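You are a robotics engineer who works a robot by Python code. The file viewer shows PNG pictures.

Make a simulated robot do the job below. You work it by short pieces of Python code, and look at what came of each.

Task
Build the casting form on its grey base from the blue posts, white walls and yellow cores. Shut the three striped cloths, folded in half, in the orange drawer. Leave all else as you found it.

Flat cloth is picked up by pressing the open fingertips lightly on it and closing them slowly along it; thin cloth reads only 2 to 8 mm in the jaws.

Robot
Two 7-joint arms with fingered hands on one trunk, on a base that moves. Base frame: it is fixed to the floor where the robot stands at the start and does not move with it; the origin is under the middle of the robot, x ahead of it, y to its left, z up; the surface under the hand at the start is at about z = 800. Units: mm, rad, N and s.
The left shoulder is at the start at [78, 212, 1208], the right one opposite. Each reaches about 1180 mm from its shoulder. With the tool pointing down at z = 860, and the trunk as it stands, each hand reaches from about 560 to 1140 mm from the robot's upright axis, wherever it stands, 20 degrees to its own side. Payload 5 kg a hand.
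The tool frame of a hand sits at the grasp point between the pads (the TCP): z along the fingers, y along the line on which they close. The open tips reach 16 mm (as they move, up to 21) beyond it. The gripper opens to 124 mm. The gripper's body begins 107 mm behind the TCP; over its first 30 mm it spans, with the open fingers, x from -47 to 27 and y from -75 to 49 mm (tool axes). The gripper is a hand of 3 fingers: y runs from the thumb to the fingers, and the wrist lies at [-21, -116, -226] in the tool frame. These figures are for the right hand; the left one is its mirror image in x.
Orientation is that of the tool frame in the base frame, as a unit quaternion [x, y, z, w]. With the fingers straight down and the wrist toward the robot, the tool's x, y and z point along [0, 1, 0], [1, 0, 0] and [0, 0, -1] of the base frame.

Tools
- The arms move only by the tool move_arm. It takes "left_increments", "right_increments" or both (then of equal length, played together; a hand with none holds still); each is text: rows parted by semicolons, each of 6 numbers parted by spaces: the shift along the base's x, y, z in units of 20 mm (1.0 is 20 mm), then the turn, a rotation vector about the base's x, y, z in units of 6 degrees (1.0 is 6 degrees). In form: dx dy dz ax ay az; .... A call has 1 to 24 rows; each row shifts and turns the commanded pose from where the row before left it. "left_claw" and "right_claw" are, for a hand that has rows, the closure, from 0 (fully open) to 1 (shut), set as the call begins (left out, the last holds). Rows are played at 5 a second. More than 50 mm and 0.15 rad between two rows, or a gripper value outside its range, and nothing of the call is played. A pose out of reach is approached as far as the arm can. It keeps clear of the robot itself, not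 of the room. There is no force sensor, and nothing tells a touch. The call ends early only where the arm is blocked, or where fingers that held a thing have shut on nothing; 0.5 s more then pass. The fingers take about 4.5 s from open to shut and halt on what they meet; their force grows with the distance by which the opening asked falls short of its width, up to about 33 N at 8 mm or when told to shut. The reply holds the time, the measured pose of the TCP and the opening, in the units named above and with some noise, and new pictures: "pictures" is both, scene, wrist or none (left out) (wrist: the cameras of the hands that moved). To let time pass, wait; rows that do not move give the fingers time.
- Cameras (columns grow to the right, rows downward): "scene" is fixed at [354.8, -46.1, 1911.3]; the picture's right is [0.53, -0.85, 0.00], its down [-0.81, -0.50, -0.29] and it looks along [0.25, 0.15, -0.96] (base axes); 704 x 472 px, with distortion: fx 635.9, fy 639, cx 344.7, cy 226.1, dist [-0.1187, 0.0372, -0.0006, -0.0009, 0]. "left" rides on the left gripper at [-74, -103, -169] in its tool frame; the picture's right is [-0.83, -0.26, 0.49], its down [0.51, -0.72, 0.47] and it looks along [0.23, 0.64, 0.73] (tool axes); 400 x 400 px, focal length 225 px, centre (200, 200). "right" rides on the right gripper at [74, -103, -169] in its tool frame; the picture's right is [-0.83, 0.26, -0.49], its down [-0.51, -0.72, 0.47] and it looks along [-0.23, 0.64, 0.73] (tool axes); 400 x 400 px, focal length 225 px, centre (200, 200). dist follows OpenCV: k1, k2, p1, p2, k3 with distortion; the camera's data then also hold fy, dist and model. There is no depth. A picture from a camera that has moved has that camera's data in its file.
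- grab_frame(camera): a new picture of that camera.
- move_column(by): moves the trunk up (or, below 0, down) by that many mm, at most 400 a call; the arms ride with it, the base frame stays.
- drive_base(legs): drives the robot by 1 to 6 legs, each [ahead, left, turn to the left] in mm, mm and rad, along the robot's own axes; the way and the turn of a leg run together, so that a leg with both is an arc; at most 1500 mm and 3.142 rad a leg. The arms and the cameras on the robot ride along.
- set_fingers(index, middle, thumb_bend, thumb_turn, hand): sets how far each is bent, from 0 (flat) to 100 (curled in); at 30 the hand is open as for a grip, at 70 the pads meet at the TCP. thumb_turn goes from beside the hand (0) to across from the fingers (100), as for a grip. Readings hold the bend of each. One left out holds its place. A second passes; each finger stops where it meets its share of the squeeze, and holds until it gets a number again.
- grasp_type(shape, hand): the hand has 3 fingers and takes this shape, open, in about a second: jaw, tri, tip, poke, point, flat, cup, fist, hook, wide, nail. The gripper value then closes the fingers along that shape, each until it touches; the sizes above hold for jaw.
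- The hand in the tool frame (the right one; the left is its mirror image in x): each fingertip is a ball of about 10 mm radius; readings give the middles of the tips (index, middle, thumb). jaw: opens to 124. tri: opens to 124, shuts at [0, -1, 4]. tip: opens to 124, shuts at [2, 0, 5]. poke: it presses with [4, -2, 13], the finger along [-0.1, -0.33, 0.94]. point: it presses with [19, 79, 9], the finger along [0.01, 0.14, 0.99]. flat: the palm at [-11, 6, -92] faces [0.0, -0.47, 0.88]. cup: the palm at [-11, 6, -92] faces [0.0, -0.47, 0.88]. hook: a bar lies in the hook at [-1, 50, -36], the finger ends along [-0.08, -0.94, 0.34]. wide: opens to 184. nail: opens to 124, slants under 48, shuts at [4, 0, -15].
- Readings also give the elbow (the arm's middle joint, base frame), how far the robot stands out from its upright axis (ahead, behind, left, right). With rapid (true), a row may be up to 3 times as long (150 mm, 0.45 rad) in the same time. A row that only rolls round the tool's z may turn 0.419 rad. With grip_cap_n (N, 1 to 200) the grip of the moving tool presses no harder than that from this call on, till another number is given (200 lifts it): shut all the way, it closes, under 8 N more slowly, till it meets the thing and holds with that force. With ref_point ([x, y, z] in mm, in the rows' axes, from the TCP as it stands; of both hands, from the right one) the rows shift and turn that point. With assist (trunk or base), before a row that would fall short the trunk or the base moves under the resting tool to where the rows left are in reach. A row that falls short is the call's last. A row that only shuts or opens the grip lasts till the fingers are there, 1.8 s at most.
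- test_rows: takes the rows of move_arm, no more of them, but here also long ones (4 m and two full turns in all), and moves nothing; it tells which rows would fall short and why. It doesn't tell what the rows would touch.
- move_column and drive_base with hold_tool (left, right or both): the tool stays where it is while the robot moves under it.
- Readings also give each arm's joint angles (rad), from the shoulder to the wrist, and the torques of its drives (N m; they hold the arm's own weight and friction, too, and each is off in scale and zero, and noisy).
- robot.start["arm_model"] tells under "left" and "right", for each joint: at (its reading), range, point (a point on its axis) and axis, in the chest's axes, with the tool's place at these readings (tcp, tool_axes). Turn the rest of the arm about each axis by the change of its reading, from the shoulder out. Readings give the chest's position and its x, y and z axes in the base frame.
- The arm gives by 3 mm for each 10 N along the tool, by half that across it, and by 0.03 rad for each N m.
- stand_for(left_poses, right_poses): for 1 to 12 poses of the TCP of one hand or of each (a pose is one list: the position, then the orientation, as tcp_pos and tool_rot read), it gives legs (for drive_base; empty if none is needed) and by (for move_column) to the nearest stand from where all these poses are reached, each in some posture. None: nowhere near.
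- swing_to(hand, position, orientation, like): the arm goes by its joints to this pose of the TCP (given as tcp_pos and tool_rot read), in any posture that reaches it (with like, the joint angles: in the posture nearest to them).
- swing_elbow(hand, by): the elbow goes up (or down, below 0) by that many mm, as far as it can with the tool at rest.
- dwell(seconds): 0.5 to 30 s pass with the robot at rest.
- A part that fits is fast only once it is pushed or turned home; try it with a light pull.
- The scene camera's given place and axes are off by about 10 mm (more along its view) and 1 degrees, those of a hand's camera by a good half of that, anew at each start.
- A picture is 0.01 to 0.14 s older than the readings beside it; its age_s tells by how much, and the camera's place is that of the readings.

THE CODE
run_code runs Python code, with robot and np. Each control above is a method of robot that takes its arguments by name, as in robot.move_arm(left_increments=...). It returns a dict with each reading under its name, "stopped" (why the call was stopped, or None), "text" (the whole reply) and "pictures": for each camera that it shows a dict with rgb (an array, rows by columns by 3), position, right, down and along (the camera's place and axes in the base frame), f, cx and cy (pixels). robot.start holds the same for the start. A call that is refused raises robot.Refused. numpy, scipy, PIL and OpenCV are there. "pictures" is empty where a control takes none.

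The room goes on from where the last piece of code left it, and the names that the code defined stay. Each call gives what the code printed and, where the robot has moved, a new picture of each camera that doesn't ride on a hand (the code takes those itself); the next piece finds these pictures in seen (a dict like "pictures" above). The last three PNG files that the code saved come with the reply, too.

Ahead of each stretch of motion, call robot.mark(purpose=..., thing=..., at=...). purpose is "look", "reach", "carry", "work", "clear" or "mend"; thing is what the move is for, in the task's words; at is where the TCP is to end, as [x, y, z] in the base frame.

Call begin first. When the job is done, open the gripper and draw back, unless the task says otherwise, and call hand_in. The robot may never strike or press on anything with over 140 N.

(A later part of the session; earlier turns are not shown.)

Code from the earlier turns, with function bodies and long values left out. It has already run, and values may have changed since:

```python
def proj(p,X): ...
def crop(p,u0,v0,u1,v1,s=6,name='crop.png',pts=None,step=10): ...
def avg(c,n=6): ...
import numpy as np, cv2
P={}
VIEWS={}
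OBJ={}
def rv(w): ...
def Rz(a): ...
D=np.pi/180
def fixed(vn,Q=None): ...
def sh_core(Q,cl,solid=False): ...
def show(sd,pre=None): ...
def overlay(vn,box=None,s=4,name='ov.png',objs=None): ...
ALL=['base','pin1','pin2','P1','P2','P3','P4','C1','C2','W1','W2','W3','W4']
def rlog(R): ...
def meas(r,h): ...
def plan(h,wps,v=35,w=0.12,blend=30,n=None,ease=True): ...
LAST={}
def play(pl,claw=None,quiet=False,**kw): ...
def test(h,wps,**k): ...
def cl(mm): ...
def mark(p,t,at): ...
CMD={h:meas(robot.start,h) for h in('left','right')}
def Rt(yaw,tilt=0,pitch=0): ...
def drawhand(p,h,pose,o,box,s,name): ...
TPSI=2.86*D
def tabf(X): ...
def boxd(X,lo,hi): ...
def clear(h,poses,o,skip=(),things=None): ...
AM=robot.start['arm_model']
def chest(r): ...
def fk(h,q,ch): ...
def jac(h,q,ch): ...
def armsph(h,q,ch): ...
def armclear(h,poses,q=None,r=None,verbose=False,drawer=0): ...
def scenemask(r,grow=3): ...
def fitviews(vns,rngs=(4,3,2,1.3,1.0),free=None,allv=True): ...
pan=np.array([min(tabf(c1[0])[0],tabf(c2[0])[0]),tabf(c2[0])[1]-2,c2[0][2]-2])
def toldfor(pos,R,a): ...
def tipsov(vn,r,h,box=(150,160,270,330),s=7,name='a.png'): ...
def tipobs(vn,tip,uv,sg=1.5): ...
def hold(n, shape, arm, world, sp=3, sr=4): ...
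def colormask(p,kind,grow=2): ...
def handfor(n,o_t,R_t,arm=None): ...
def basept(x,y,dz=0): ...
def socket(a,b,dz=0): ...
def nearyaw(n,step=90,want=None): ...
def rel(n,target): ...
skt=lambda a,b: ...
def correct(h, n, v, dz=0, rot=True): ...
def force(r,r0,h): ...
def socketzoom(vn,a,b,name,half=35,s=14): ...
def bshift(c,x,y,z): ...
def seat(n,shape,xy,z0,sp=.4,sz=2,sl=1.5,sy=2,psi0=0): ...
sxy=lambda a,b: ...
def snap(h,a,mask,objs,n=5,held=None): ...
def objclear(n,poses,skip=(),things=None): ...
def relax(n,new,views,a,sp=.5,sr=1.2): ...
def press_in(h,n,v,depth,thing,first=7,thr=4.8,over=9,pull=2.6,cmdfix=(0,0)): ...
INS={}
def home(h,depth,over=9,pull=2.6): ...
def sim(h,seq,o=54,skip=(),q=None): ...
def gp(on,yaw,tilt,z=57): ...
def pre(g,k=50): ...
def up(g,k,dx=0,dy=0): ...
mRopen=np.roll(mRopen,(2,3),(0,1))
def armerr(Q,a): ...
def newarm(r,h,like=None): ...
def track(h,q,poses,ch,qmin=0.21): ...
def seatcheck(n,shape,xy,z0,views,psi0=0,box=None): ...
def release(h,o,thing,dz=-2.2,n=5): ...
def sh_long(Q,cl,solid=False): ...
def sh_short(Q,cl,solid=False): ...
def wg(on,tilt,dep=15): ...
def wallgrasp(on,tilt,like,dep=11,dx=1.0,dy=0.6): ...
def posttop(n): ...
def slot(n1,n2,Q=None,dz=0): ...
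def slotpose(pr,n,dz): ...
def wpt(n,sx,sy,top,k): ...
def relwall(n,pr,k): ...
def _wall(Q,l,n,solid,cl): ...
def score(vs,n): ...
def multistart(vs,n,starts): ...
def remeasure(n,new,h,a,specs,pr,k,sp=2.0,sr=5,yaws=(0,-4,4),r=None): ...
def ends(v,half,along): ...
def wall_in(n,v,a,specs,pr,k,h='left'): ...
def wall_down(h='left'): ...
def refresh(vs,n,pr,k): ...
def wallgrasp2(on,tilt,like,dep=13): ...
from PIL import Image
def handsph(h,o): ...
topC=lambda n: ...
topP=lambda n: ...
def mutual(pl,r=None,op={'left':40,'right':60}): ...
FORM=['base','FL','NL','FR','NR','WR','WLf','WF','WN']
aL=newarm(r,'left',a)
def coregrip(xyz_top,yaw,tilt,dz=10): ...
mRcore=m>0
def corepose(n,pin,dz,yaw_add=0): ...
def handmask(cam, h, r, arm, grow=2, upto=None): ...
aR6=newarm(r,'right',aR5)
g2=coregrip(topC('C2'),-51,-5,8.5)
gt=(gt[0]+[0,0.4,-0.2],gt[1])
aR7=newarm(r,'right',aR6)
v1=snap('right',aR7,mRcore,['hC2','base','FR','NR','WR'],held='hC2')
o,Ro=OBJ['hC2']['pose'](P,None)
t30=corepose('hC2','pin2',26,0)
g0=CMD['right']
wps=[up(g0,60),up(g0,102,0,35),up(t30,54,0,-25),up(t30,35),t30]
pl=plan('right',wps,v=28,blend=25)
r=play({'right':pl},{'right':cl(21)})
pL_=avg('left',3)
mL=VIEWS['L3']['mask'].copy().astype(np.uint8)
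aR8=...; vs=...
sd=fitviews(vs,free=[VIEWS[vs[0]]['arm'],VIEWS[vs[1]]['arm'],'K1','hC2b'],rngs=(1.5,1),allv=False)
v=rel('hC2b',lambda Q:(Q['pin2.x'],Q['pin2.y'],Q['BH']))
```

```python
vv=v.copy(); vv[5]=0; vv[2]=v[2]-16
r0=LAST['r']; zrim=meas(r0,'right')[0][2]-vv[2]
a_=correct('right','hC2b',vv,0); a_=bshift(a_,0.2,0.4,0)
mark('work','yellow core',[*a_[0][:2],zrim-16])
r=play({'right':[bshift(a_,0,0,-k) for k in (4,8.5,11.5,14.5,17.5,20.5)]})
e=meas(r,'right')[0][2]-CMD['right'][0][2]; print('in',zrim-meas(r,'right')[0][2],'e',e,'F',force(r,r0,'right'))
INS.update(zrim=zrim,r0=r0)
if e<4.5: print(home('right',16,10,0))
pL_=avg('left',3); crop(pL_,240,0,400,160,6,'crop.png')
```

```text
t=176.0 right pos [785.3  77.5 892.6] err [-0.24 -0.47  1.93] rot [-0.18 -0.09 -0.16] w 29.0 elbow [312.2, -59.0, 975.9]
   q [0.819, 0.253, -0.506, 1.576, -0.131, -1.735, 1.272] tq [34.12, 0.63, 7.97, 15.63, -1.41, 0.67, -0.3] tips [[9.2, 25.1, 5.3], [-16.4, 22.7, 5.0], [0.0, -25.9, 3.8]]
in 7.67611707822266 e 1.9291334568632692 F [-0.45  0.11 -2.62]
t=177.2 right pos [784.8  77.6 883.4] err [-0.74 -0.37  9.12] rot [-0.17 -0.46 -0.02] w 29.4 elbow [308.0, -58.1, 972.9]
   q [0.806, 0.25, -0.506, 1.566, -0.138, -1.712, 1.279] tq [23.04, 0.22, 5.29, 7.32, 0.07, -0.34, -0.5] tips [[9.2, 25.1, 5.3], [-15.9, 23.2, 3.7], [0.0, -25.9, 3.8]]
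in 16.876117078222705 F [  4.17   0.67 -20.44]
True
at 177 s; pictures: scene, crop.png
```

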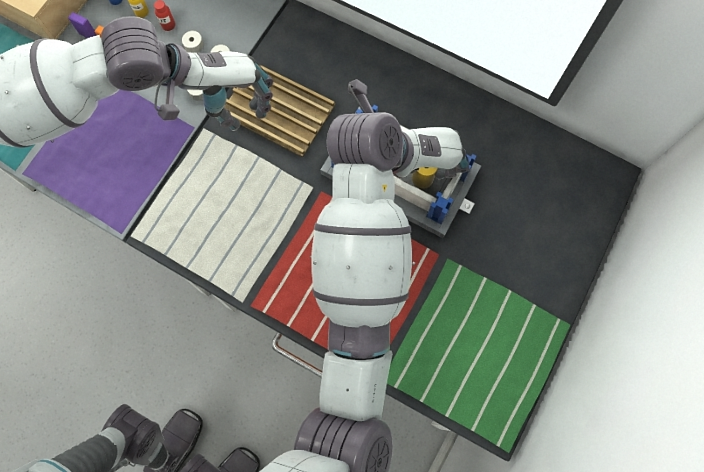

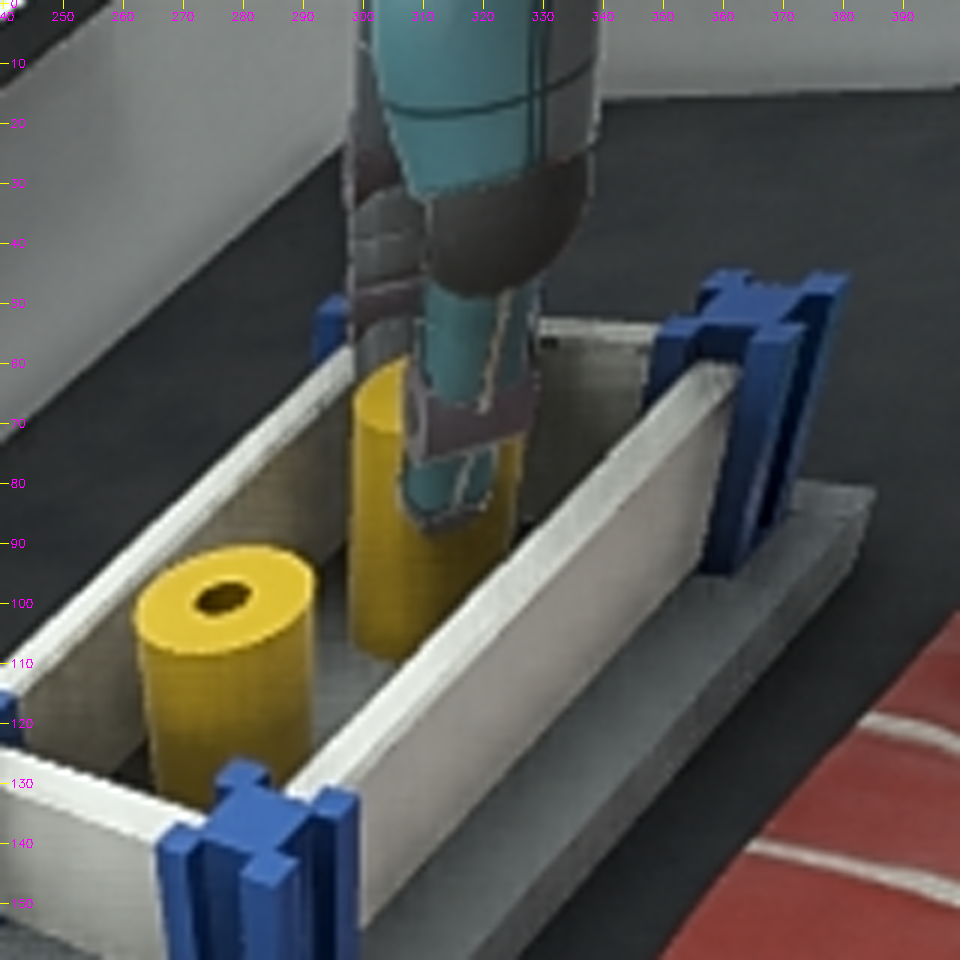

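```python
r=LAST['r']; c=CMD['right']; upk=meas(r,'right')[0][2]+3.0-c[0][2]
mark('work','yellow core',c[0]+[0,0,upk])
r=play({'right':[bshift(c,0,0,upk*k) for k in(.35,.75,1)]}); print('pull: in',zrim-meas(r,'right')[0][2],'F',force(r,r0,'right'))
mL=VIEWS['L3']['mask'].copy().astype(np.uint8)
cv2.fillPoly(mL,[np.array([(294,0),(343,0),(340,35),(331,55),(330,72),(324,76),(322,86),(313,90),(304,84),(304,58),(297,62)])],1)
aR9,vs,_=remeasure('hC2b','hC2c','right',aR8,[('right',None,mRcore,FORM+['K1']),('left',aL,mL>0,FORM+['K1']),('scene',None,scenemask(r,1),FORM)],None,None,sp=1.5,sr=2,yaws=(0,))
v=rel('hC2c',lambda Q:(Q['pin2.x'],Q['pin2.y'],Q['BH']))
sd=fitviews(vs,free=[VIEWS[vs[0]]['arm'],VIEWS[vs[1]]['arm'],'K1','hC2c'],rngs=(1.5,1),allv=False); show(sd,['K1'])
overlay(vs[0],(0,170,260,400),4,'ov.png'); overlay(vs[1],(205,30,390,205),6,'ov2.png')
```

```text
t=178.1 right pos [785.   77.3 884.8] err [-0.54 -0.67 -1.6 ] rot [-0.18 -0.1  -0.01] w 29.0 elbow [309.0, -57.0, 972.0]
   q [0.812, 0.25, -0.504, 1.573, -0.138, -1.726, 1.274] tq [37.76, 0.44, 8.33, 18.15, -1.94, 1.19, -0.23] tips [[9.2, 25.1, 5.3], [-15.9, 23.2, 3.7], [0.0, -25.9, 3.8]]
pull: in 15.476117078222728 F [-0.96  0.5   2.52]
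hC2c.a -0.04(0.20); hC2c.b 0.86(0.17); hC2c.c 0.03(2.00); hC2c.x 0.76(0.14); hC2c.y 0.64(0.22); hC2c.z 0.18(0.28)
score 68.9098144954713
rel xyz, lean x y, yaw [-0.27 -0.43  0.9   0.53  0.25 -3.2 ] sd [0.15 0.19 0.28 0.17 0.2  2.  ]
K1.a -0.83(0.11); K1.b -0.01(0.12); K1.c -0.00(2.00); K1.x 0.28(0.10); K1.y -0.41(0.10); K1.z 0.67(0.14)
at 178 s; pictures: scene, ov.png, ov2.png
```

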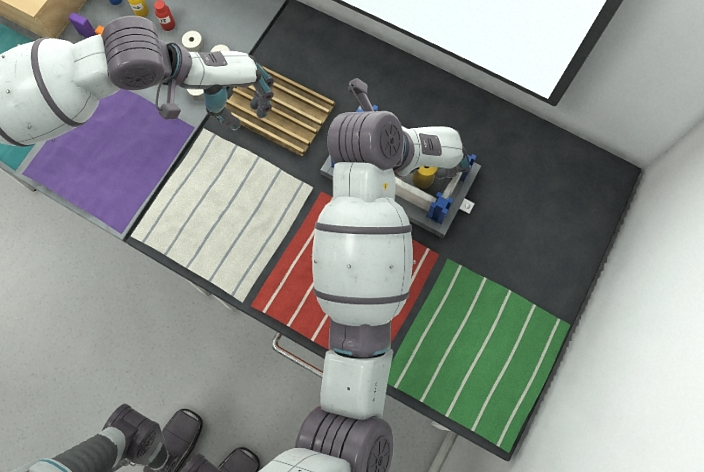

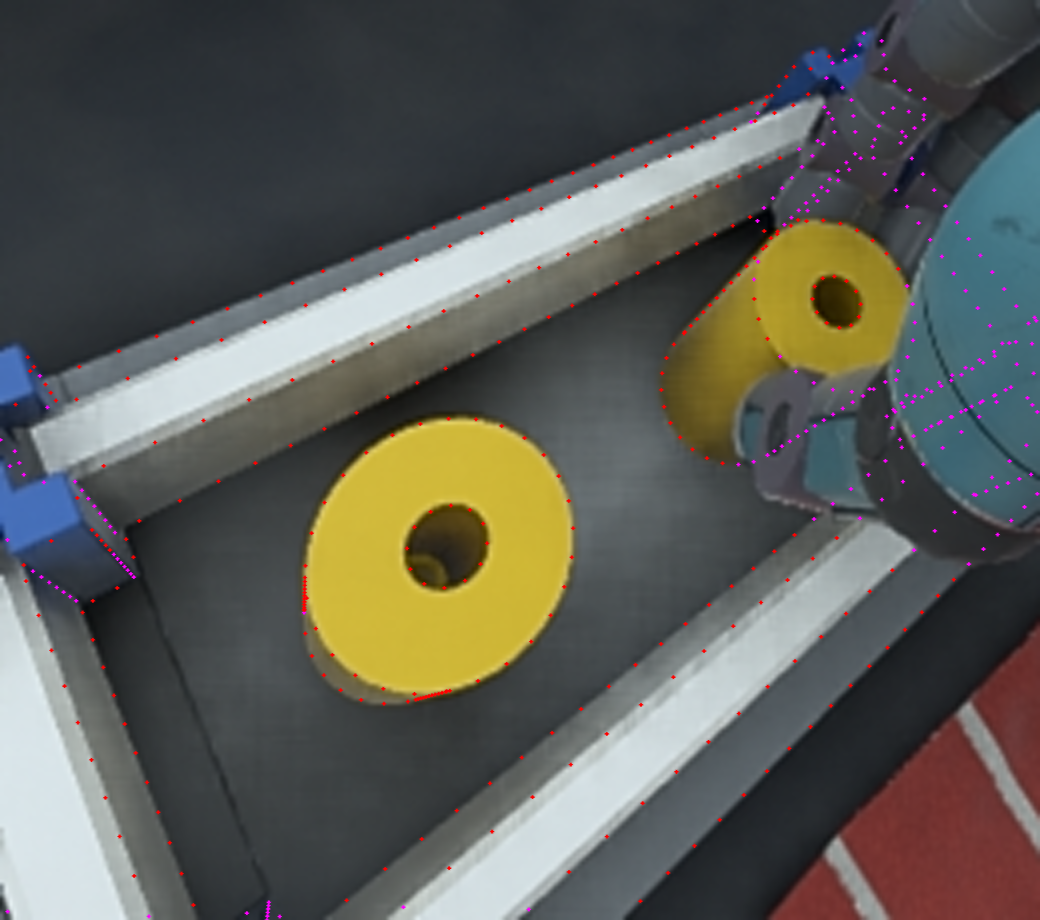

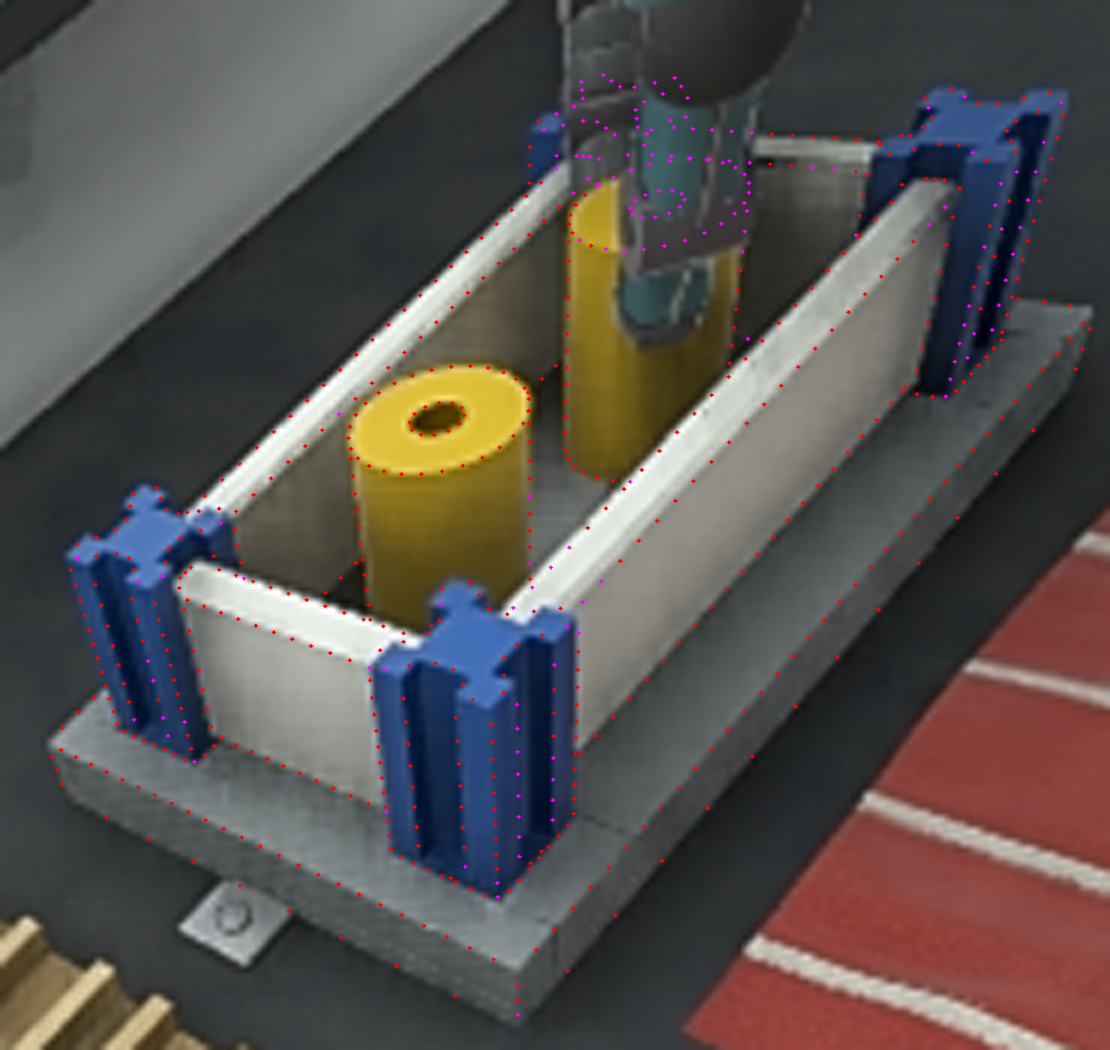

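```python
seat('K2',sh_core,lambda Q:(Q['pin2.x'],Q['pin2.y']),0); ALL.append('K2')
r=LAST['r']; s0=robot.start
print(chest(r)); print(chest(s0)); print(s0['stands out'],s0['trunk travel left (down, up)'],s0['robot x, y, heading'])
print(TPSI, pan)
S0=fixed('S0')
def tv(p,z,x0,x1,y0,y1,s=1.5,grid=50,name=None):
    # top view in table axes
    H=int((x1-x0)*s);W=int((y1-y0)*s)
    xs=x1-(np.arange(H)+.5)/s; ys=y1-(np.arange(W)+.5)/s
    X=np.stack([*np.meshgrid(xs,ys,indexing='ij'),np.full((H,W),z)],-1)@Rz(TPSI).T
    uv=proj(p,X).astype(np.float32); uv[((X-p['position'])@p['along'])<10]=-99
    im=cv2.remap(p['rgb'].astype(np.uint8),uv[...,0],uv[...,1],cv2.INTER_CUBIC)
    if grid:
        for x in range(int(np.ceil(x0/grid)*grid),int(x1)+1,grid):
            r_=int((x1-x)*s); cv2.line(im,(0,r_),(12,r_),(255,255,0),1); cv2.putText(im,str(x),(14,r_+4),0,0.4,(255,255,0),1)
            for y in range(int(np.ceil(y0/grid)*grid),int(y1)+1,grid):
                c=int((y1-y)*s); cv2.drawMarker(im,(c,r_),(0,255,255),cv2.MARKER_CROSS,5,1)
        for y in range(int(np.ceil(y0/grid)*grid),int(y1)+1,grid):
            c=int((y1-y)*s); cv2.line(im,(c,0),(c,12),(255,255,0),1); cv2.putText(im,str(y),(c-12,24),0,0.4,(255,255,0),1)
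    if name: Image.fromarray(im).save(name)
    return im
def W(x,y,z): return Rz(TPSI)@np.array([x,y,z],float)
def scn(n=4):
    p=dict(S0); p['rgb']=avg('scene',n)['rgb']; return p
tv(S0,801,330,720,-350,500,1.8,50,'tv0.png')
sv=[k for k in VIEWS if k.startswith('S')]; print(sv)
med=np.median(np.stack([fixed(k)['rgb'] for k in sv]),0); p=dict(S0); p['rgb']=med.astype(np.uint8); tv(p,801,330,720,-350,500,1.8,50,'tv1.png')
```

```text
(array([  10. ,  254.1, 1354.4]), array([[ 0.97, -0.  ,  0.24],
       [ 0.  ,  1.  ,  0.  ],
       [-0.24,  0.  ,  0.97]]))
(array([  60.6,    0. , 1217.9]), array([[ 0.87,  0.  ,  0.49],
       [ 0.  ,  1.  ,  0.  ],
       [-0.49,  0.  ,  0.87]]))
[800.0, 270.0, 630.0, 290.0] [-403.0, 160.0] [1.2, 0.7, 0.001]
0.04991641660703782 [ 973.79 -120.38  931.27]
['S0', 'S4', 'S5', 'S6', 'S9', 'S23', 'S26', 'S29', 'S38', 'S61', 'S70', 'S77', 'S82', 'S92', 'S97', 'S102', 'S107', 'S110', 'S115', 'S121', 'S128', 'S133', 'S140', 'S147', 'S152', 'S155', 'S182', 'S187']
at 178 s; pictures: tv0.png, tv1.png
```

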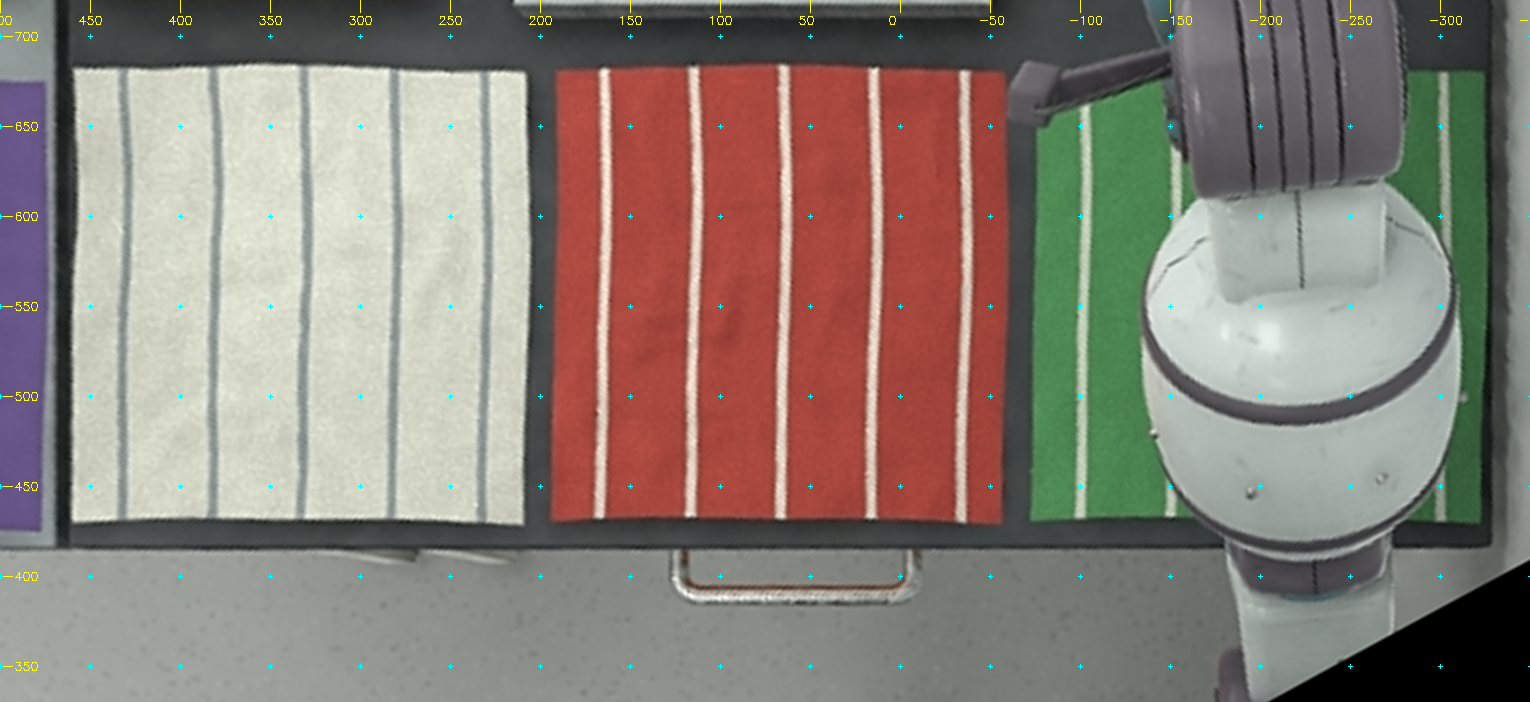

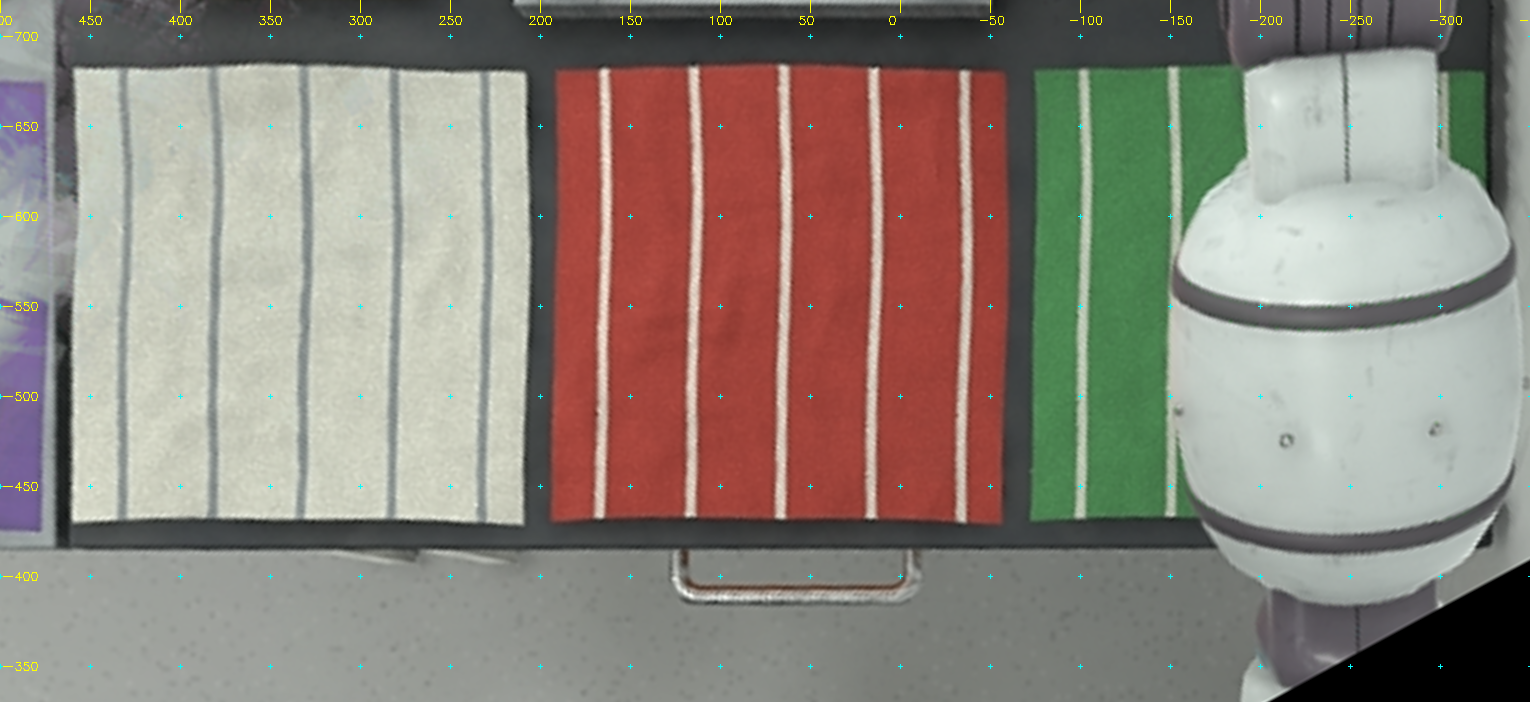

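```python
TD=np.degrees(TPSI)
def chest_at(xt,yt,head,col):
    k=col/130; px=60.6+(9.5-60.6)*k; pz=1217.9+(1354.4-1217.9)*k; pit=(29.3+(13.8-29.3)*k)*D
    Rh=Rz(TPSI+head*D); return (W(xt,yt,0)+Rh@np.array([px,0,pz]),Rh@rv(np.array([0,pit,0])))
def TP(x,y,z,yaw=0,tilt=0,pitch=0): return (W(x,y,z),Rt(yaw+TD,tilt,pitch))
def interp(a,b,n):
    w=rlog(b[1]@a[1].T); return [(a[0]+(b[0]-a[0])*t,rv(w*t)@a[1]) for t in np.linspace(0,1,n+1)[1:]]
def simstand(ch,seq,q0,verbose=False):
    out={}
    for h in('left','right'):
        q=np.array(q0[h]); p,R,_,_=fk(h,q,ch); cur=(p,R); lim=np.array(AM[h]['range']); rows=[]
        for name,ps in seq:
            t=ps[h]; pl=interp(cur,t,max(2,int(np.linalg.norm(t[0]-cur[0])/25))); o=track(h,q,pl,ch); q=o[-1][0]; cur=t
            ik=np.linalg.norm(fk(h,q,ch)[0]-t[0]); S=np.vstack([armsph(h,qq,ch) for qq,_ in o]); Y=tabf(S[:,:3])
            rows.append((name,round(ik),round(float((Y[:,1]+328-S[:,3]).min())),round(float((boxd(Y,(110,-170,640),(1100,300,803))-S[:,3]).min())),round(float(100*np.minimum(q-lim[:,0],lim[:,1]-q).min())),round(q[3],2),tabf(o[-1][1][3]).round().astype(int).tolist()))
        out[h]=rows
        if verbose:
            for x in rows: print(h,x)
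        else: print(h[0],'ik',max(x[1] for x in rows),'wall',min(x[2] for x in rows),'furn',min(x[3] for x in rows),'qlim',min(x[4] for x in rows),'q4min',min(x[5] for x in rows),end=' | ')
    print(); return out
def two(x,yc,z,hw=97): return {'left':TP(x,yc+hw,z),'right':TP(x,yc-hw,z)}
lay=[('over',two(340,66,950)),('hem',two(330,66,830)),('laid',two(205,66,705)),('up',two(260,66,900))]
seq=[('red',two(556,67,815)),('lift',two(556,67,960))]+lay+[('white',two(556,333,815)),('lift',two(556,333,960))]+lay+[('green',{'left':TP(556,-102,815,-10),'right':TP(400,-140,900)}),('green2',two(556,-40,815)),('lift',two(556,-40,960))]+lay
q0={h:LAST['r'][h+'_joint angles'] for h in('left','right')}
for col in(130,60,0):
  for xt in(-220,-280,-340):
    for yt in(110,150):
        print(col,xt,yt,end=': '); simstand(chest_at(xt,yt,0,col),seq,q0)
```

```text
130 -220 110: l ik 0 wall 205 furn 67 qlim 17 q4min 1.18 | r ik 0 wall -247 furn 67 qlim 12 q4min 1.32 | 
130 -220 150: l ik 0 wall 205 furn 67 qlim 21 q4min 1.09 | r ik 0 wall -206 furn 67 qlim 12 q4min 1.38 | 
130 -280 110: l ik 0 wall 205 furn 67 qlim 29 q4min 0.94 | r ik 0 wall -226 furn 67 qlim 25 q4min 1.11 | 
130 -280 150: l ik 0 wall 205 furn 67 qlim 29 q4min 0.83 | r ik 0 wall -204 furn 67 qlim 24 q4min 1.17 | 
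130 -340 110: l ik 0 wall 205 furn 67 qlim 24 q4min 0.58 | r ik 0 wall -204 furn 67 qlim 38 q4min 0.83 | 
130 -340 150: l ik 0 wall 205 furn 67 qlim 7 q4min 0.31 | r ik 0 wall -183 furn 67 qlim 38 q4min 0.91 | 
60 -220 110: l ik 0 wall 205 furn 55 qlim 3 q4min 1.38 | r ik 0 wall -253 furn 6 qlim -2 q4min 1.51 | 
60 -220 150: l ik 0 wall 205 furn 50 qlim 5 q4min 1.29 | r ik 0 wall -209 furn 9 qlim -3 q4min 1.56 | 
60 -280 110: l ik 0 wall 205 furn 59 qlim 16 q4min 1.17 | r ik 0 wall -245 furn 17 qlim 11 q4min 1.32 | 
60 -280 150: l ik 0 wall 205 furn 54 qlim 13 q4min 1.08 | r ik 0 wall -203 furn 20 qlim 10 q4min 1.38 | 
60 -340 110: l ik 0 wall 205 furn 62 qlim 26 q4min 0.92 | r ik 0 wall -224 furn 22 qlim 25 q4min 1.09 | 
60 -340 150: l ik 0 wall 205 furn 58 qlim 21 q4min 0.8 | r ik 0 wall -202 furn 23 qlim 24 q4min 1.16 | 
0 -220 110: l ik 0 wall 205 furn 6 qlim -9 q4min 1.51 | r ik 0 wall -260 furn -82 qlim -12 q4min 1.63 | 
0 -220 150: l ik 0 wall 205 furn 26 qlim -14 q4min 1.43 | r ik 0 wall -213 furn -88 qlim -13 q4min 1.69 | 
0 -280 110: l ik 0 wall 205 furn 5 qlim 1 q4min 1.32 | r ik 0 wall -249 furn -84 qlim 1 q4min 1.46 | 
0 -280 150: l ik 0 wall 205 furn 30 qlim -4 q4min 1.24 | r ik 0 wall -205 furn -83 qlim 0 q4min 1.51 | 
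0 -340 110: l ik 0 wall 205 furn 4 qlim 10 q4min 1.1 | r ik 0 wall -237 furn -85 qlim 9 q4min 1.25 | 
0 -340 150: l ik 0 wall 205 furn 31 qlim 6 q4min 1.01 | r ik 0 wall -201 furn -85 qlim 13 q4min 1.31 |
at 178 s; pictures: none, as the robot has not moved
```

```python
_=simstand(chest_at(-300,150,0,130),seq,q0,True)
print(AM['right'])
```

```text
left ('red', 0, 451, 158, 65, np.float64(1.22), [85, 450, 1040])
left ('lift', 0, 451, 177, 62, np.float64(1.4), [114, 468, 1084])
left ('over', 0, 450, 227, 35, np.float64(2.01), [22, 546, 1017])
left ('hem', 0, 450, 147, 55, np.float64(1.9), [-24, 551, 984])
left ('laid', 0, 450, 67, 57, np.float64(1.94), [-122, 573, 946])
left ('up', 0, 450, 87, 35, np.float64(2.14), [-35, 564, 984])
left ('white', 0, 467, 191, 100, np.float64(1.28), [27, 608, 1065])
left ('lift', 0, 714, 244, 79, np.float64(1.45), [44, 635, 1113])
left ('over', 0, 450, 234, 36, np.float64(2.01), [30, 555, 1029])
left ('hem', 0, 450, 153, 56, np.float64(1.9), [-15, 559, 995])
left ('laid', 0, 450, 67, 57, np.float64(1.94), [-110, 580, 954])
left ('up', 0, 450, 88, 35, np.float64(2.14), [-25, 573, 996])
left ('green', 0, 205, 160, 25, np.float64(0.71), [158, 252, 1165])
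left ('green2', 0, 228, 175, 57, np.float64(1.08), [167, 406, 1159])
left ('lift', 0, 344, 204, 64, np.float64(1.27), [188, 439, 1232])
left ('over', 0, 356, 310, 50, np.float64(2.01), [116, 612, 1217])
left ('hem', 0, 450, 190, 61, np.float64(1.9), [99, 600, 1159])
left ('laid', 0, 450, 67, 57, np.float64(1.94), [48, 599, 1081])
left ('up', 0, 450, 90, 37, np.float64(2.14), [93, 622, 1176])
right ('red', 0, 26, 132, 79, np.float64(1.3), [32, -221, 1014])
right ('lift', 0, 7, 158, 64, np.float64(1.47), [62, -240, 1054])
right ('over', 0, -80, 182, 42, np.float64(2.09), [-76, -328, 1002])
right ('hem', 0, -80, 140, 54, np.float64(1.97), [-127, -324, 974])
right ('laid', 0, -90, 67, 50, np.float64(2.02), [-246, -340, 960])
right ('up', 0, -104, 91, 29, np.float64(2.23), [-151, -352, 987])
right ('white', 0, -84, 124, 58, np.float64(1.09), [166, -113, 1159])
right ('lift', 0, 117, 204, 65, np.float64(1.28), [186, -146, 1230])
right ('over', 0, -171, 310, 42, np.float64(2.09), [12, -435, 1246])
right ('hem', 0, -168, 190, 54, np.float64(1.97), [8, -419, 1193])
right ('laid', 0, -162, 67, 50, np.float64(2.02), [-45, -424, 1131])
right ('up', 0, -188, 91, 29, np.float64(2.23), [-23, -452, 1220])
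right ('green', 0, -197, 260, 65, np.float64(1.86), [-21, -458, 1248])
right ('green2', 0, -183, 175, 98, np.float64(1.28), [78, -356, 1201])
right ('lift', 0, -125, 204, 102, np.float64(1.45), [70, -388, 1266])
right ('over', 0, -171, 310, 42, np.float64(2.09), [14, -435, 1251])
right ('hem', 0, -168, 190, 54, np.float64(1.97), [11, -419, 1198])
right ('laid', 0, -162, 67, 50, np.float64(2.02), [-41, -424, 1134])
right ('up', 0, -188, 91, 29, np.float64(2.23), [-21, -451, 1225])

{'at': [0.97058, 0.02985, -0.19234, 2.10783, -0.00367, -1.9162, 0.19129], 'range': [[-1.15192, 2.96706], [-0.40143, 2.56563], [-2.56563, 2.56563], [0.03491, 2.51327], [-2.86234, 2.86234], [-2.00713, 2.00713], [-3.00197, 3.00197]], 'point': [[20.0, -128.0, 0.0], [20.0, -211.7, 0.0], [138.4, -216.0, -81.0], [434.7, -219.1, -241.2], [478.7, -191.2, -105.0], [496.2, -137.3, 189.9], [546.6, -137.1, 167.9]], 'axis': [[0.0, -1.0, 0.0], [-0.5649, 0.0, -0.8252], [0.8248, -0.0298, -0.5646], [0.0838, -0.9811, 0.1742], [0.0585, 0.1793, 0.982], [0.0801, -0.9814, 0.1745], [0.9165, 0.0037, -0.4]], 'slides': [False, False, False, False, False, False, False], 'tcp': [707.8, -115.1, 50.4], 'tool_axes': [[-0.0042, 1.0, -0.0002], [0.871, 0.0037, 0.4912], [0.4912, 0.0018, -0.871]]}
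at 178 s; pictures: none, as the robot has not moved
```

```python
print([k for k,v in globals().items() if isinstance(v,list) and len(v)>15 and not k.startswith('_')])
ch=chest(LAST['r'])
Qs=[[0.646,0.532,-0.08,1.719,0.494,-1.407,0.37],[0.981,0.211,-0.311,1.169,-0.176,-1.428,1.337],[0.977,0.194,-0.314,1.086,-0.194,-1.349,1.363],[0.792,0.096,-0.534,1.593,-0.332,-1.791,1.564],[0.773,0.099,-0.538,1.567,-0.326,-1.756,1.583],[0.733,0.457,-0.332,1.618,0.021,-1.609,1.141],[0.836,0.255,-0.504,1.599,-0.122,-1.77,1.262]]
for qa,qb in zip(Qs,Qs[1:]):
    A=fk('right',np.array(qa),ch)[:2]; B=fk('right',np.array(qb),ch)[:2]
    print(track('right',qa,interp(A,B,20),ch,qmin=-9)[-1][0],np.array(qb))
qa=[1.058,0.063,-1.105,1.41,0.087,-1.562,1.04]; qb=[0.883,0.733,-0.777,1.812,0.925,-1.089,0.382]
A=fk('left',np.array(qa),ch)[:2]; B=fk('left',np.array(qb),ch)[:2]
print(track('left',qa,interp(A,B,20),ch,qmin=-9)[-1][0],np.array(qb))
for h in('left','right'): print(robot.start[h+'_joint angles'],robot.start[h+'_elbow'],robot.start[h+'_tcp_pos'])
```

```text
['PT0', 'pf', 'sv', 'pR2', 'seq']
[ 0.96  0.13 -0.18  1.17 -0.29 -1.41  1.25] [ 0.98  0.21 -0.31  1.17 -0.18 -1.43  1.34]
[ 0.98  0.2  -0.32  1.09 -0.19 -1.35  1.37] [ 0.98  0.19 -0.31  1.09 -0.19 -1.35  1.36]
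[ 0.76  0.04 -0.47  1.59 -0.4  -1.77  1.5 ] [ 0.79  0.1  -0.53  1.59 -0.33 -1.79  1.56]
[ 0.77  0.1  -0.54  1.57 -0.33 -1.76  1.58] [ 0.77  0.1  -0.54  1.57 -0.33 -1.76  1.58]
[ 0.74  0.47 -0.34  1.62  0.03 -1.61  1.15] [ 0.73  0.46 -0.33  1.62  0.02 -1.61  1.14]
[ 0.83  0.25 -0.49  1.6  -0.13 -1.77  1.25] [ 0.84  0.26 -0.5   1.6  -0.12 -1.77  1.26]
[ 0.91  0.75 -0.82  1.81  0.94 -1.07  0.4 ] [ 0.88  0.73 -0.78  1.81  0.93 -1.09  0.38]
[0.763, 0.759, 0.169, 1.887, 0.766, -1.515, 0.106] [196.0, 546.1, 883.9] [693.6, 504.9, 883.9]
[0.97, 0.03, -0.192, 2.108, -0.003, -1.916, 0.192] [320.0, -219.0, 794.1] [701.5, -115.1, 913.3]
at 178 s; pictures: none, as the robot has not moved
```

```python
def two(x,yc,z,hw=97,pitch=0): return {'left':TP(x,yc+hw,z,0,0,pitch),'right':TP(x,yc-hw,z,0,0,pitch)}
print(TP(0,0,0,0,0,25)[1][:,2])
lay=[('over',two(340,66,950,pitch=10)),('hem',two(330,66,830,pitch=15)),('laid',two(205,66,705,pitch=20)),('up',two(300,66,880,pitch=15))]
seq=[('red',two(556,67,815)),('lift',two(556,67,950))]+lay+[('green',{'left':TP(556,-102,815,-10),'right':TP(400,-190,900)}),('green2',two(556,-40,815)),('lift',two(556,-40,950))]+lay+[('white',two(556,333,815)),('lift',two(556,333,950))]+lay
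for col in(130,70):
  for xt in(-240,-300):
    for yt,hd in((200,0),(260,0),(240,-10),(300,-10),(300,-20),(360,-20),(420,-30)):
        print(col,xt,yt,hd,end=': '); simstand(chest_at(xt,yt,hd,col),seq,q0)
```

```text
[ 0.42  0.02 -0.91]
130 -240 200 0: l ik 0 wall 205 furn 55 qlim 24 q4min 0.86 | r ik 0 wall -150 furn 55 qlim 22 q4min 1.38 | 
130 -240 260 0: l ik 0 wall 205 furn 52 qlim 6 q4min 0.6 | r ik 0 wall -110 furn 55 qlim 24 q4min 1.4 | 
130 -240 240 -10: l ik 0 wall 205 furn 48 qlim 24 q4min 0.92 | r ik 0 wall -139 furn 55 qlim 30 q4min 1.29 | 
130 -240 300 -10: l ik 0 wall 205 furn 47 qlim 19 q4min 0.66 | r ik 0 wall -61 furn 55 qlim 34 q4min 1.23 | 
130 -240 300 -20: l ik 0 wall 205 furn 44 qlim 15 q4min 0.89 | r ik 0 wall -88 furn 55 qlim 42 q4min 1.08 | 
130 -240 360 -20: l ik 0 wall 205 furn 43 qlim 13 q4min 0.6 | r ik 0 wall -40 furn 55 qlim 47 q4min 0.97 | 
130 -240 420 -30: l ik 0 wall 205 furn 34 qlim 6 q4min 0.51 | r ik 0 wall 29 furn 55 qlim 46 q4min 0.55 | 
130 -300 200 0: l ik 0 wall 205 furn 55 qlim 8 q4min 0.46 | r ik 0 wall -145 furn 55 qlim 34 q4min 1.17 | 
130 -300 260 0: l ik 82 wall 223 furn 55 qlim 16 q4min 0.75 | r ik 0 wall -81 furn 55 qlim 36 q4min 1.19 | 
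130 -300 240 -10: l ik 0 wall 205 furn 55 qlim 25 q4min 0.59 | r ik 0 wall -128 furn 55 qlim 43 q4min 1.05 | 
130 -300 300 -10: l ik 200 wall 223 furn 55 qlim 29 q4min 0.93 | r ik 0 wall -85 furn 55 qlim 46 q4min 0.98 | 
130 -300 300 -20: l ik 0 wall 205 furn 52 qlim 25 q4min 0.57 | r ik 0 wall -72 furn 55 qlim 38 q4min 0.77 | 
130 -300 360 -20: l ik 1671 wall 223 furn 51 qlim -4613 q4min 1.21 | r ik 0 wall -26 furn 55 qlim 47 q4min 0.61 | 
130 -300 420 -30: l ik 47 wall 223 furn 43 qlim -14 q4min -0.11 | r ik 71 wall 43 furn 55 qlim -23800 q4min 0.07 | 
70 -240 200 0: l ik 0 wall 205 furn 42 qlim 16 q4min 1.07 | r ik 0 wall -155 furn 30 qlim 8 q4min 1.54 | 
70 -240 260 0: l ik 0 wall 205 furn 40 qlim 13 q4min 0.88 | r ik 0 wall -115 furn 33 qlim 10 q4min 1.56 | 
70 -240 240 -10: l ik 0 wall 205 furn 36 qlim 8 q4min 1.12 | r ik 0 wall -139 furn 37 qlim 16 q4min 1.46 | 
70 -240 300 -10: l ik 0 wall 205 furn 34 qlim 5 q4min 0.93 | r ik 0 wall -57 furn 38 qlim 20 q4min 1.41 | 
70 -240 300 -20: l ik 0 wall 205 furn 28 qlim 0 q4min 1.11 | r ik 0 wall -109 furn 42 qlim 28 q4min 1.27 | 
70 -240 360 -20: l ik 0 wall 205 furn 21 qlim -2 q4min 0.9 | r ik 0 wall -39 furn 44 qlim 33 q4min 1.18 | 
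70 -240 420 -30: l ik 0 wall 205 furn 11 qlim -8 q4min 0.85 | r ik 0 wall 8 furn 47 qlim 49 q4min 0.88 | 
70 -300 200 0: l ik 0 wall 205 furn 52 qlim 22 q4min 0.81 | r ik 0 wall -138 furn 39 qlim 20 q4min 1.35 | 
70 -300 260 0: l ik 0 wall 205 furn 46 qlim 2 q4min 0.52 | r ik 0 wall -88 furn 35 qlim 22 q4min 1.37 | 
70 -300 240 -10: l ik 0 wall 205 furn 45 qlim 18 q4min 0.89 | r ik 0 wall -147 furn 42 qlim 29 q4min 1.25 | 
70 -300 300 -10: l ik 0 wall 205 furn 43 qlim 15 q4min 0.62 | r ik 0 wall -79 furn 43 qlim 33 q4min 1.19 | 
70 -300 300 -20: l ik 0 wall 205 furn 39 qlim 10 q4min 0.89 | r ik 0 wall -95 furn 47 qlim 41 q4min 1.02 | 
70 -300 360 -20: l ik 0 wall 205 furn 34 qlim 8 q4min 0.59 | r ik 0 wall -49 furn 48 qlim 46 q4min 0.92 | 
70 -300 420 -30: l ik 0 wall 205 furn 23 qlim 3 q4min 0.54 | r ik 0 wall 17 furn 55 qlim 38 q4min 0.41 |
at 178 s; pictures: none, as the robot has not moved
```

```python
def nullto(h,q,ch,q2t):
    q=np.array(q,float); p,R,_,_=fk(h,q,ch)
    for it in range(200):
        J,pp,RR,Pp=jac(h,q,ch); Js=J.copy();Js[:3]/=500; Ji=np.linalg.pinv(Js); ng=(np.eye(7)-Ji@Js)[:,1]
        q+=ng/np.linalg.norm(ng)*np.clip((q2t-q[1])*2,-.02,.02); q=track(h,q,[(p,R)],ch,qmin=-9)[0][0]
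    return q
for st in((-240,300,-10,130),(-250,200,0,130)):
    ch=chest_at(*st); o=simstand(ch,seq,q0); 
    for x in o['right']: print(x)
    print('elbow low:')
    for nm,ps in seq[:6]+seq[6:9]+seq[13:15]:
        q=track('right',q0['right'],interp(fk('right',np.array(q0['right']),ch)[:2],ps['right'],20),ch)[-1][0]; q=nullto('right',q,ch,0.2)
        print(nm,q,tabf(fk('right',q,ch)[2][3]).round())
```

```text
l ik 0 wall 205 furn 47 qlim 19 q4min 0.66 | r ik 0 wall -61 furn 55 qlim 34 q4min 1.23 | 
('red', 0, 100, 133, 84, np.float64(1.34), [8, -147, 1018])
('lift', 0, 76, 162, 72, np.float64(1.5), [31, -171, 1057])
('over', 0, -14, 188, 35, np.float64(2.16), [-183, -263, 1028])
('hem', 0, -8, 138, 47, np.float64(2.04), [-244, -233, 992])
('laid', 0, 17, 55, 52, np.float64(1.99), [-392, -182, 979])
('up', 0, -6, 64, 34, np.float64(2.18), [-261, -255, 1013])
('green', 0, -45, 193, 78, np.float64(1.74), [-148, -296, 1078])
('green2', 0, -32, 160, 94, np.float64(1.23), [-2, -190, 1045])
('lift', 0, 31, 178, 81, np.float64(1.4), [11, -218, 1084])
('over', 0, -23, 222, 35, np.float64(2.16), [-181, -273, 1039])
('hem', 0, -18, 141, 47, np.float64(2.04), [-240, -244, 1002])
('laid', 0, 8, 55, 52, np.float64(1.99), [-387, -193, 985])
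('up', 0, -16, 64, 34, np.float64(2.18), [-256, -265, 1023])
('white', 0, -1, 112, 61, np.float64(1.34), [80, -43, 1025])
('lift', 0, 190, 152, 62, np.float64(1.5), [110, -59, 1066])
('over', 0, -61, 173, 35, np.float64(2.16), [-167, -314, 1099])
('hem', 0, -57, 152, 47, np.float64(2.04), [-213, -289, 1053])
('laid', 0, -36, 55, 52, np.float64(1.99), [-349, -251, 1024])
('up', 0, -57, 64, 34, np.float64(2.18), [-230, -310, 1080])
elbow low:
red [ 0.78  0.2  -0.24  1.34  0.29 -1.18  0.01] [  4. -46. 963.]
lift [ 0.87  0.2  -0.2   1.5   0.3  -1.43  0.03] [ 38. -53. 990.]
over [ 0.37  0.2   0.02  2.16  0.3  -1.46 -0.04] [-169.  -25.  890.]
hem [ 0.18  0.2   0.01  2.04  0.29 -1.06 -0.09] [-259.   -8.  879.]
laid [-0.17  0.2   0.06  1.99  0.42 -0.61 -0.25] [-418.   18.  906.]
up [ 0.16  0.2   0.05  2.18  0.31 -1.18 -0.08] [-269.   -8.  880.]
green [ 0.59  0.2   0.24  1.74  0.36 -1.52 -0.35] [-75. -49. 923.]
green2 [ 0.81  0.2  -0.02  1.23  0.33 -1.17 -0.23] [ 14. -56. 974.]
lift [ 0.9   0.2   0.01  1.4   0.31 -1.43 -0.2 ] [  45.  -62. 1000.]
white [ 1.    0.2  -0.96  1.34  0.3  -1.18  0.72] [  77.  -38. 1019.]
lift [ 1.08  0.2  -0.87  1.5   0.36 -1.41  0.68] [ 103.  -45. 1051.]
l ik 0 wall 205 furn 55 qlim 22 q4min 0.81 | r ik 0 wall -146 furn 55 qlim 24 q4min 1.35 | 
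('red', 0, 23, 114, 87, np.float64(1.47), [34, -225, 1004])
('lift', 0, 5, 148, 64, np.float64(1.63), [64, -243, 1041])
('over', 0, -91, 173, 24, np.float64(2.27), [-121, -341, 1015])
('hem', 0, -89, 135, 38, np.float64(2.14), [-190, -323, 986])
('laid', 0, -73, 55, 44, np.float64(2.07), [-343, -287, 976])
('up', 0, -91, 64, 24, np.float64(2.28), [-200, -341, 1001])
('green', 0, -146, 186, 59, np.float64(1.92), [-116, -398, 1085])
('green2', 0, -130, 160, 96, np.float64(1.42), [15, -281, 1030])
('lift', 0, -56, 178, 74, np.float64(1.58), [36, -305, 1070])
('over', 0, -101, 220, 24, np.float64(2.27), [-115, -352, 1028])
('hem', 0, -99, 137, 38, np.float64(2.14), [-182, -334, 996])
('laid', 0, -83, 55, 44, np.float64(2.07), [-331, -303, 984])
('up', 0, -102, 64, 24, np.float64(2.28), [-192, -353, 1013])
('white', 0, -83, 102, 61, np.float64(1.35), [114, -84, 1014])
('lift', 0, 157, 139, 54, np.float64(1.51), [146, -93, 1052])
('over', 0, -130, 147, 24, np.float64(2.27), [-97, -384, 1073])
('hem', 0, -128, 145, 38, np.float64(2.14), [-152, -367, 1035])
('laid', 0, -114, 55, 44, np.float64(2.07), [-280, -350, 1014])
('up', 0, -133, 64, 24, np.float64(2.28), [-161, -386, 1056])
elbow low:
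red [ 0.68  0.2  -0.15  1.47  0.17 -1.24  0.14] [  12. -101.  940.]
lift [ 0.79  0.2  -0.12  1.63  0.19 -1.5   0.13] [  53. -102.  966.]
over [ 0.29  0.2  -0.01  2.27  0.14 -1.49  0.14] [-161. -106.  883.]
hem [ 0.09  0.2  -0.03  2.14  0.08 -1.07  0.15] [-258. -106.  881.]
laid [-0.27  0.2  -0.04  2.07 -0.05 -0.57  0.25] [-419. -105.  922.]
up [ 0.06  0.2  -0.01  2.28  0.09 -1.18  0.15] [-269. -106.  882.]
green [ 0.46  0.2   0.29  1.92  0.29 -1.55 -0.19] [ -86. -117.  901.]
green2 [ 0.68  0.2   0.07  1.42  0.22 -1.23 -0.1 ] [  11. -109.  941.]
lift [ 0.79  0.2   0.1   1.58  0.21 -1.5  -0.09] [  52. -110.  968.]
white [ 0.97  0.2  -0.89  1.35  0.2  -1.25  0.82] [ 110.  -80. 1009.]
lift [ 1.05  0.2  -0.8   1.51  0.26 -1.48  0.77] [ 139.  -81. 1041.]
at 178 s; pictures: none, as the robot has not moved
```

```python
c=release('right',43,'yellow core',-1.6+3.2,n=3) if False else None
c=bshift(CMD['right'],0,0,-1.6); mark('clear','yellow core',c[0]+[0,0,60])
r=play({'right':[c]*3+[up(c,k) for k in(10,28,46,58,62)]},{'right':cl(44)})
aRe=newarm(r,'right',aR9); aLe=newarm(r,'left',aL)
vs=[snap('right',aRe,mRopen,FORM+['K1','K2']),snap('left',aLe,VIEWS['L3']['mask']|handmask(VIEWS and fixed(vs[1]),'right',r,aRe),FORM+['K1','K2'])]
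sd=fitviews(vs,free=[aRe,aLe,'K1','K2'],rngs=(3,2,1.5,1),allv=False); show(sd,['K1','K2'])
overlay(vs[0],(0,170,260,400),4,'ov.png'); overlay(vs[1],(205,30,390,205),6,'ov2.png')
```

```text
t=180.1 right pos [785.8  77.5 946.9] err [ 0.26 -0.47  0.1 ] rot [-0.18 -0.09 -0.16] w 45.2 elbow [329.9, -59.0, 990.0]
   q [0.867, 0.251, -0.489, 1.63, -0.117, -1.826, 1.232] tq [37.77, -0.12, 7.85, 16.42, -1.73, 1.09, -0.25] tips [[8.2, 31.0, 4.9], [-15.7, 31.9, 4.6], [0.2, -32.8, 2.3]]
K1.a -1.05(0.13); K1.b -0.26(0.14); K1.c 0.01(2.00); K1.x 0.44(0.13); K1.y -0.61(0.12); K1.z 0.77(0.14); K2.a -0.23(0.18); K2.b 0.92(0.16); K2.c 0.00(2.00); K2.x -0.01(0.14); K2.y -0.36(0.19); K2.z 0.79(0.17)
at 180 s; pictures: scene, ov.png, ov2.png
```

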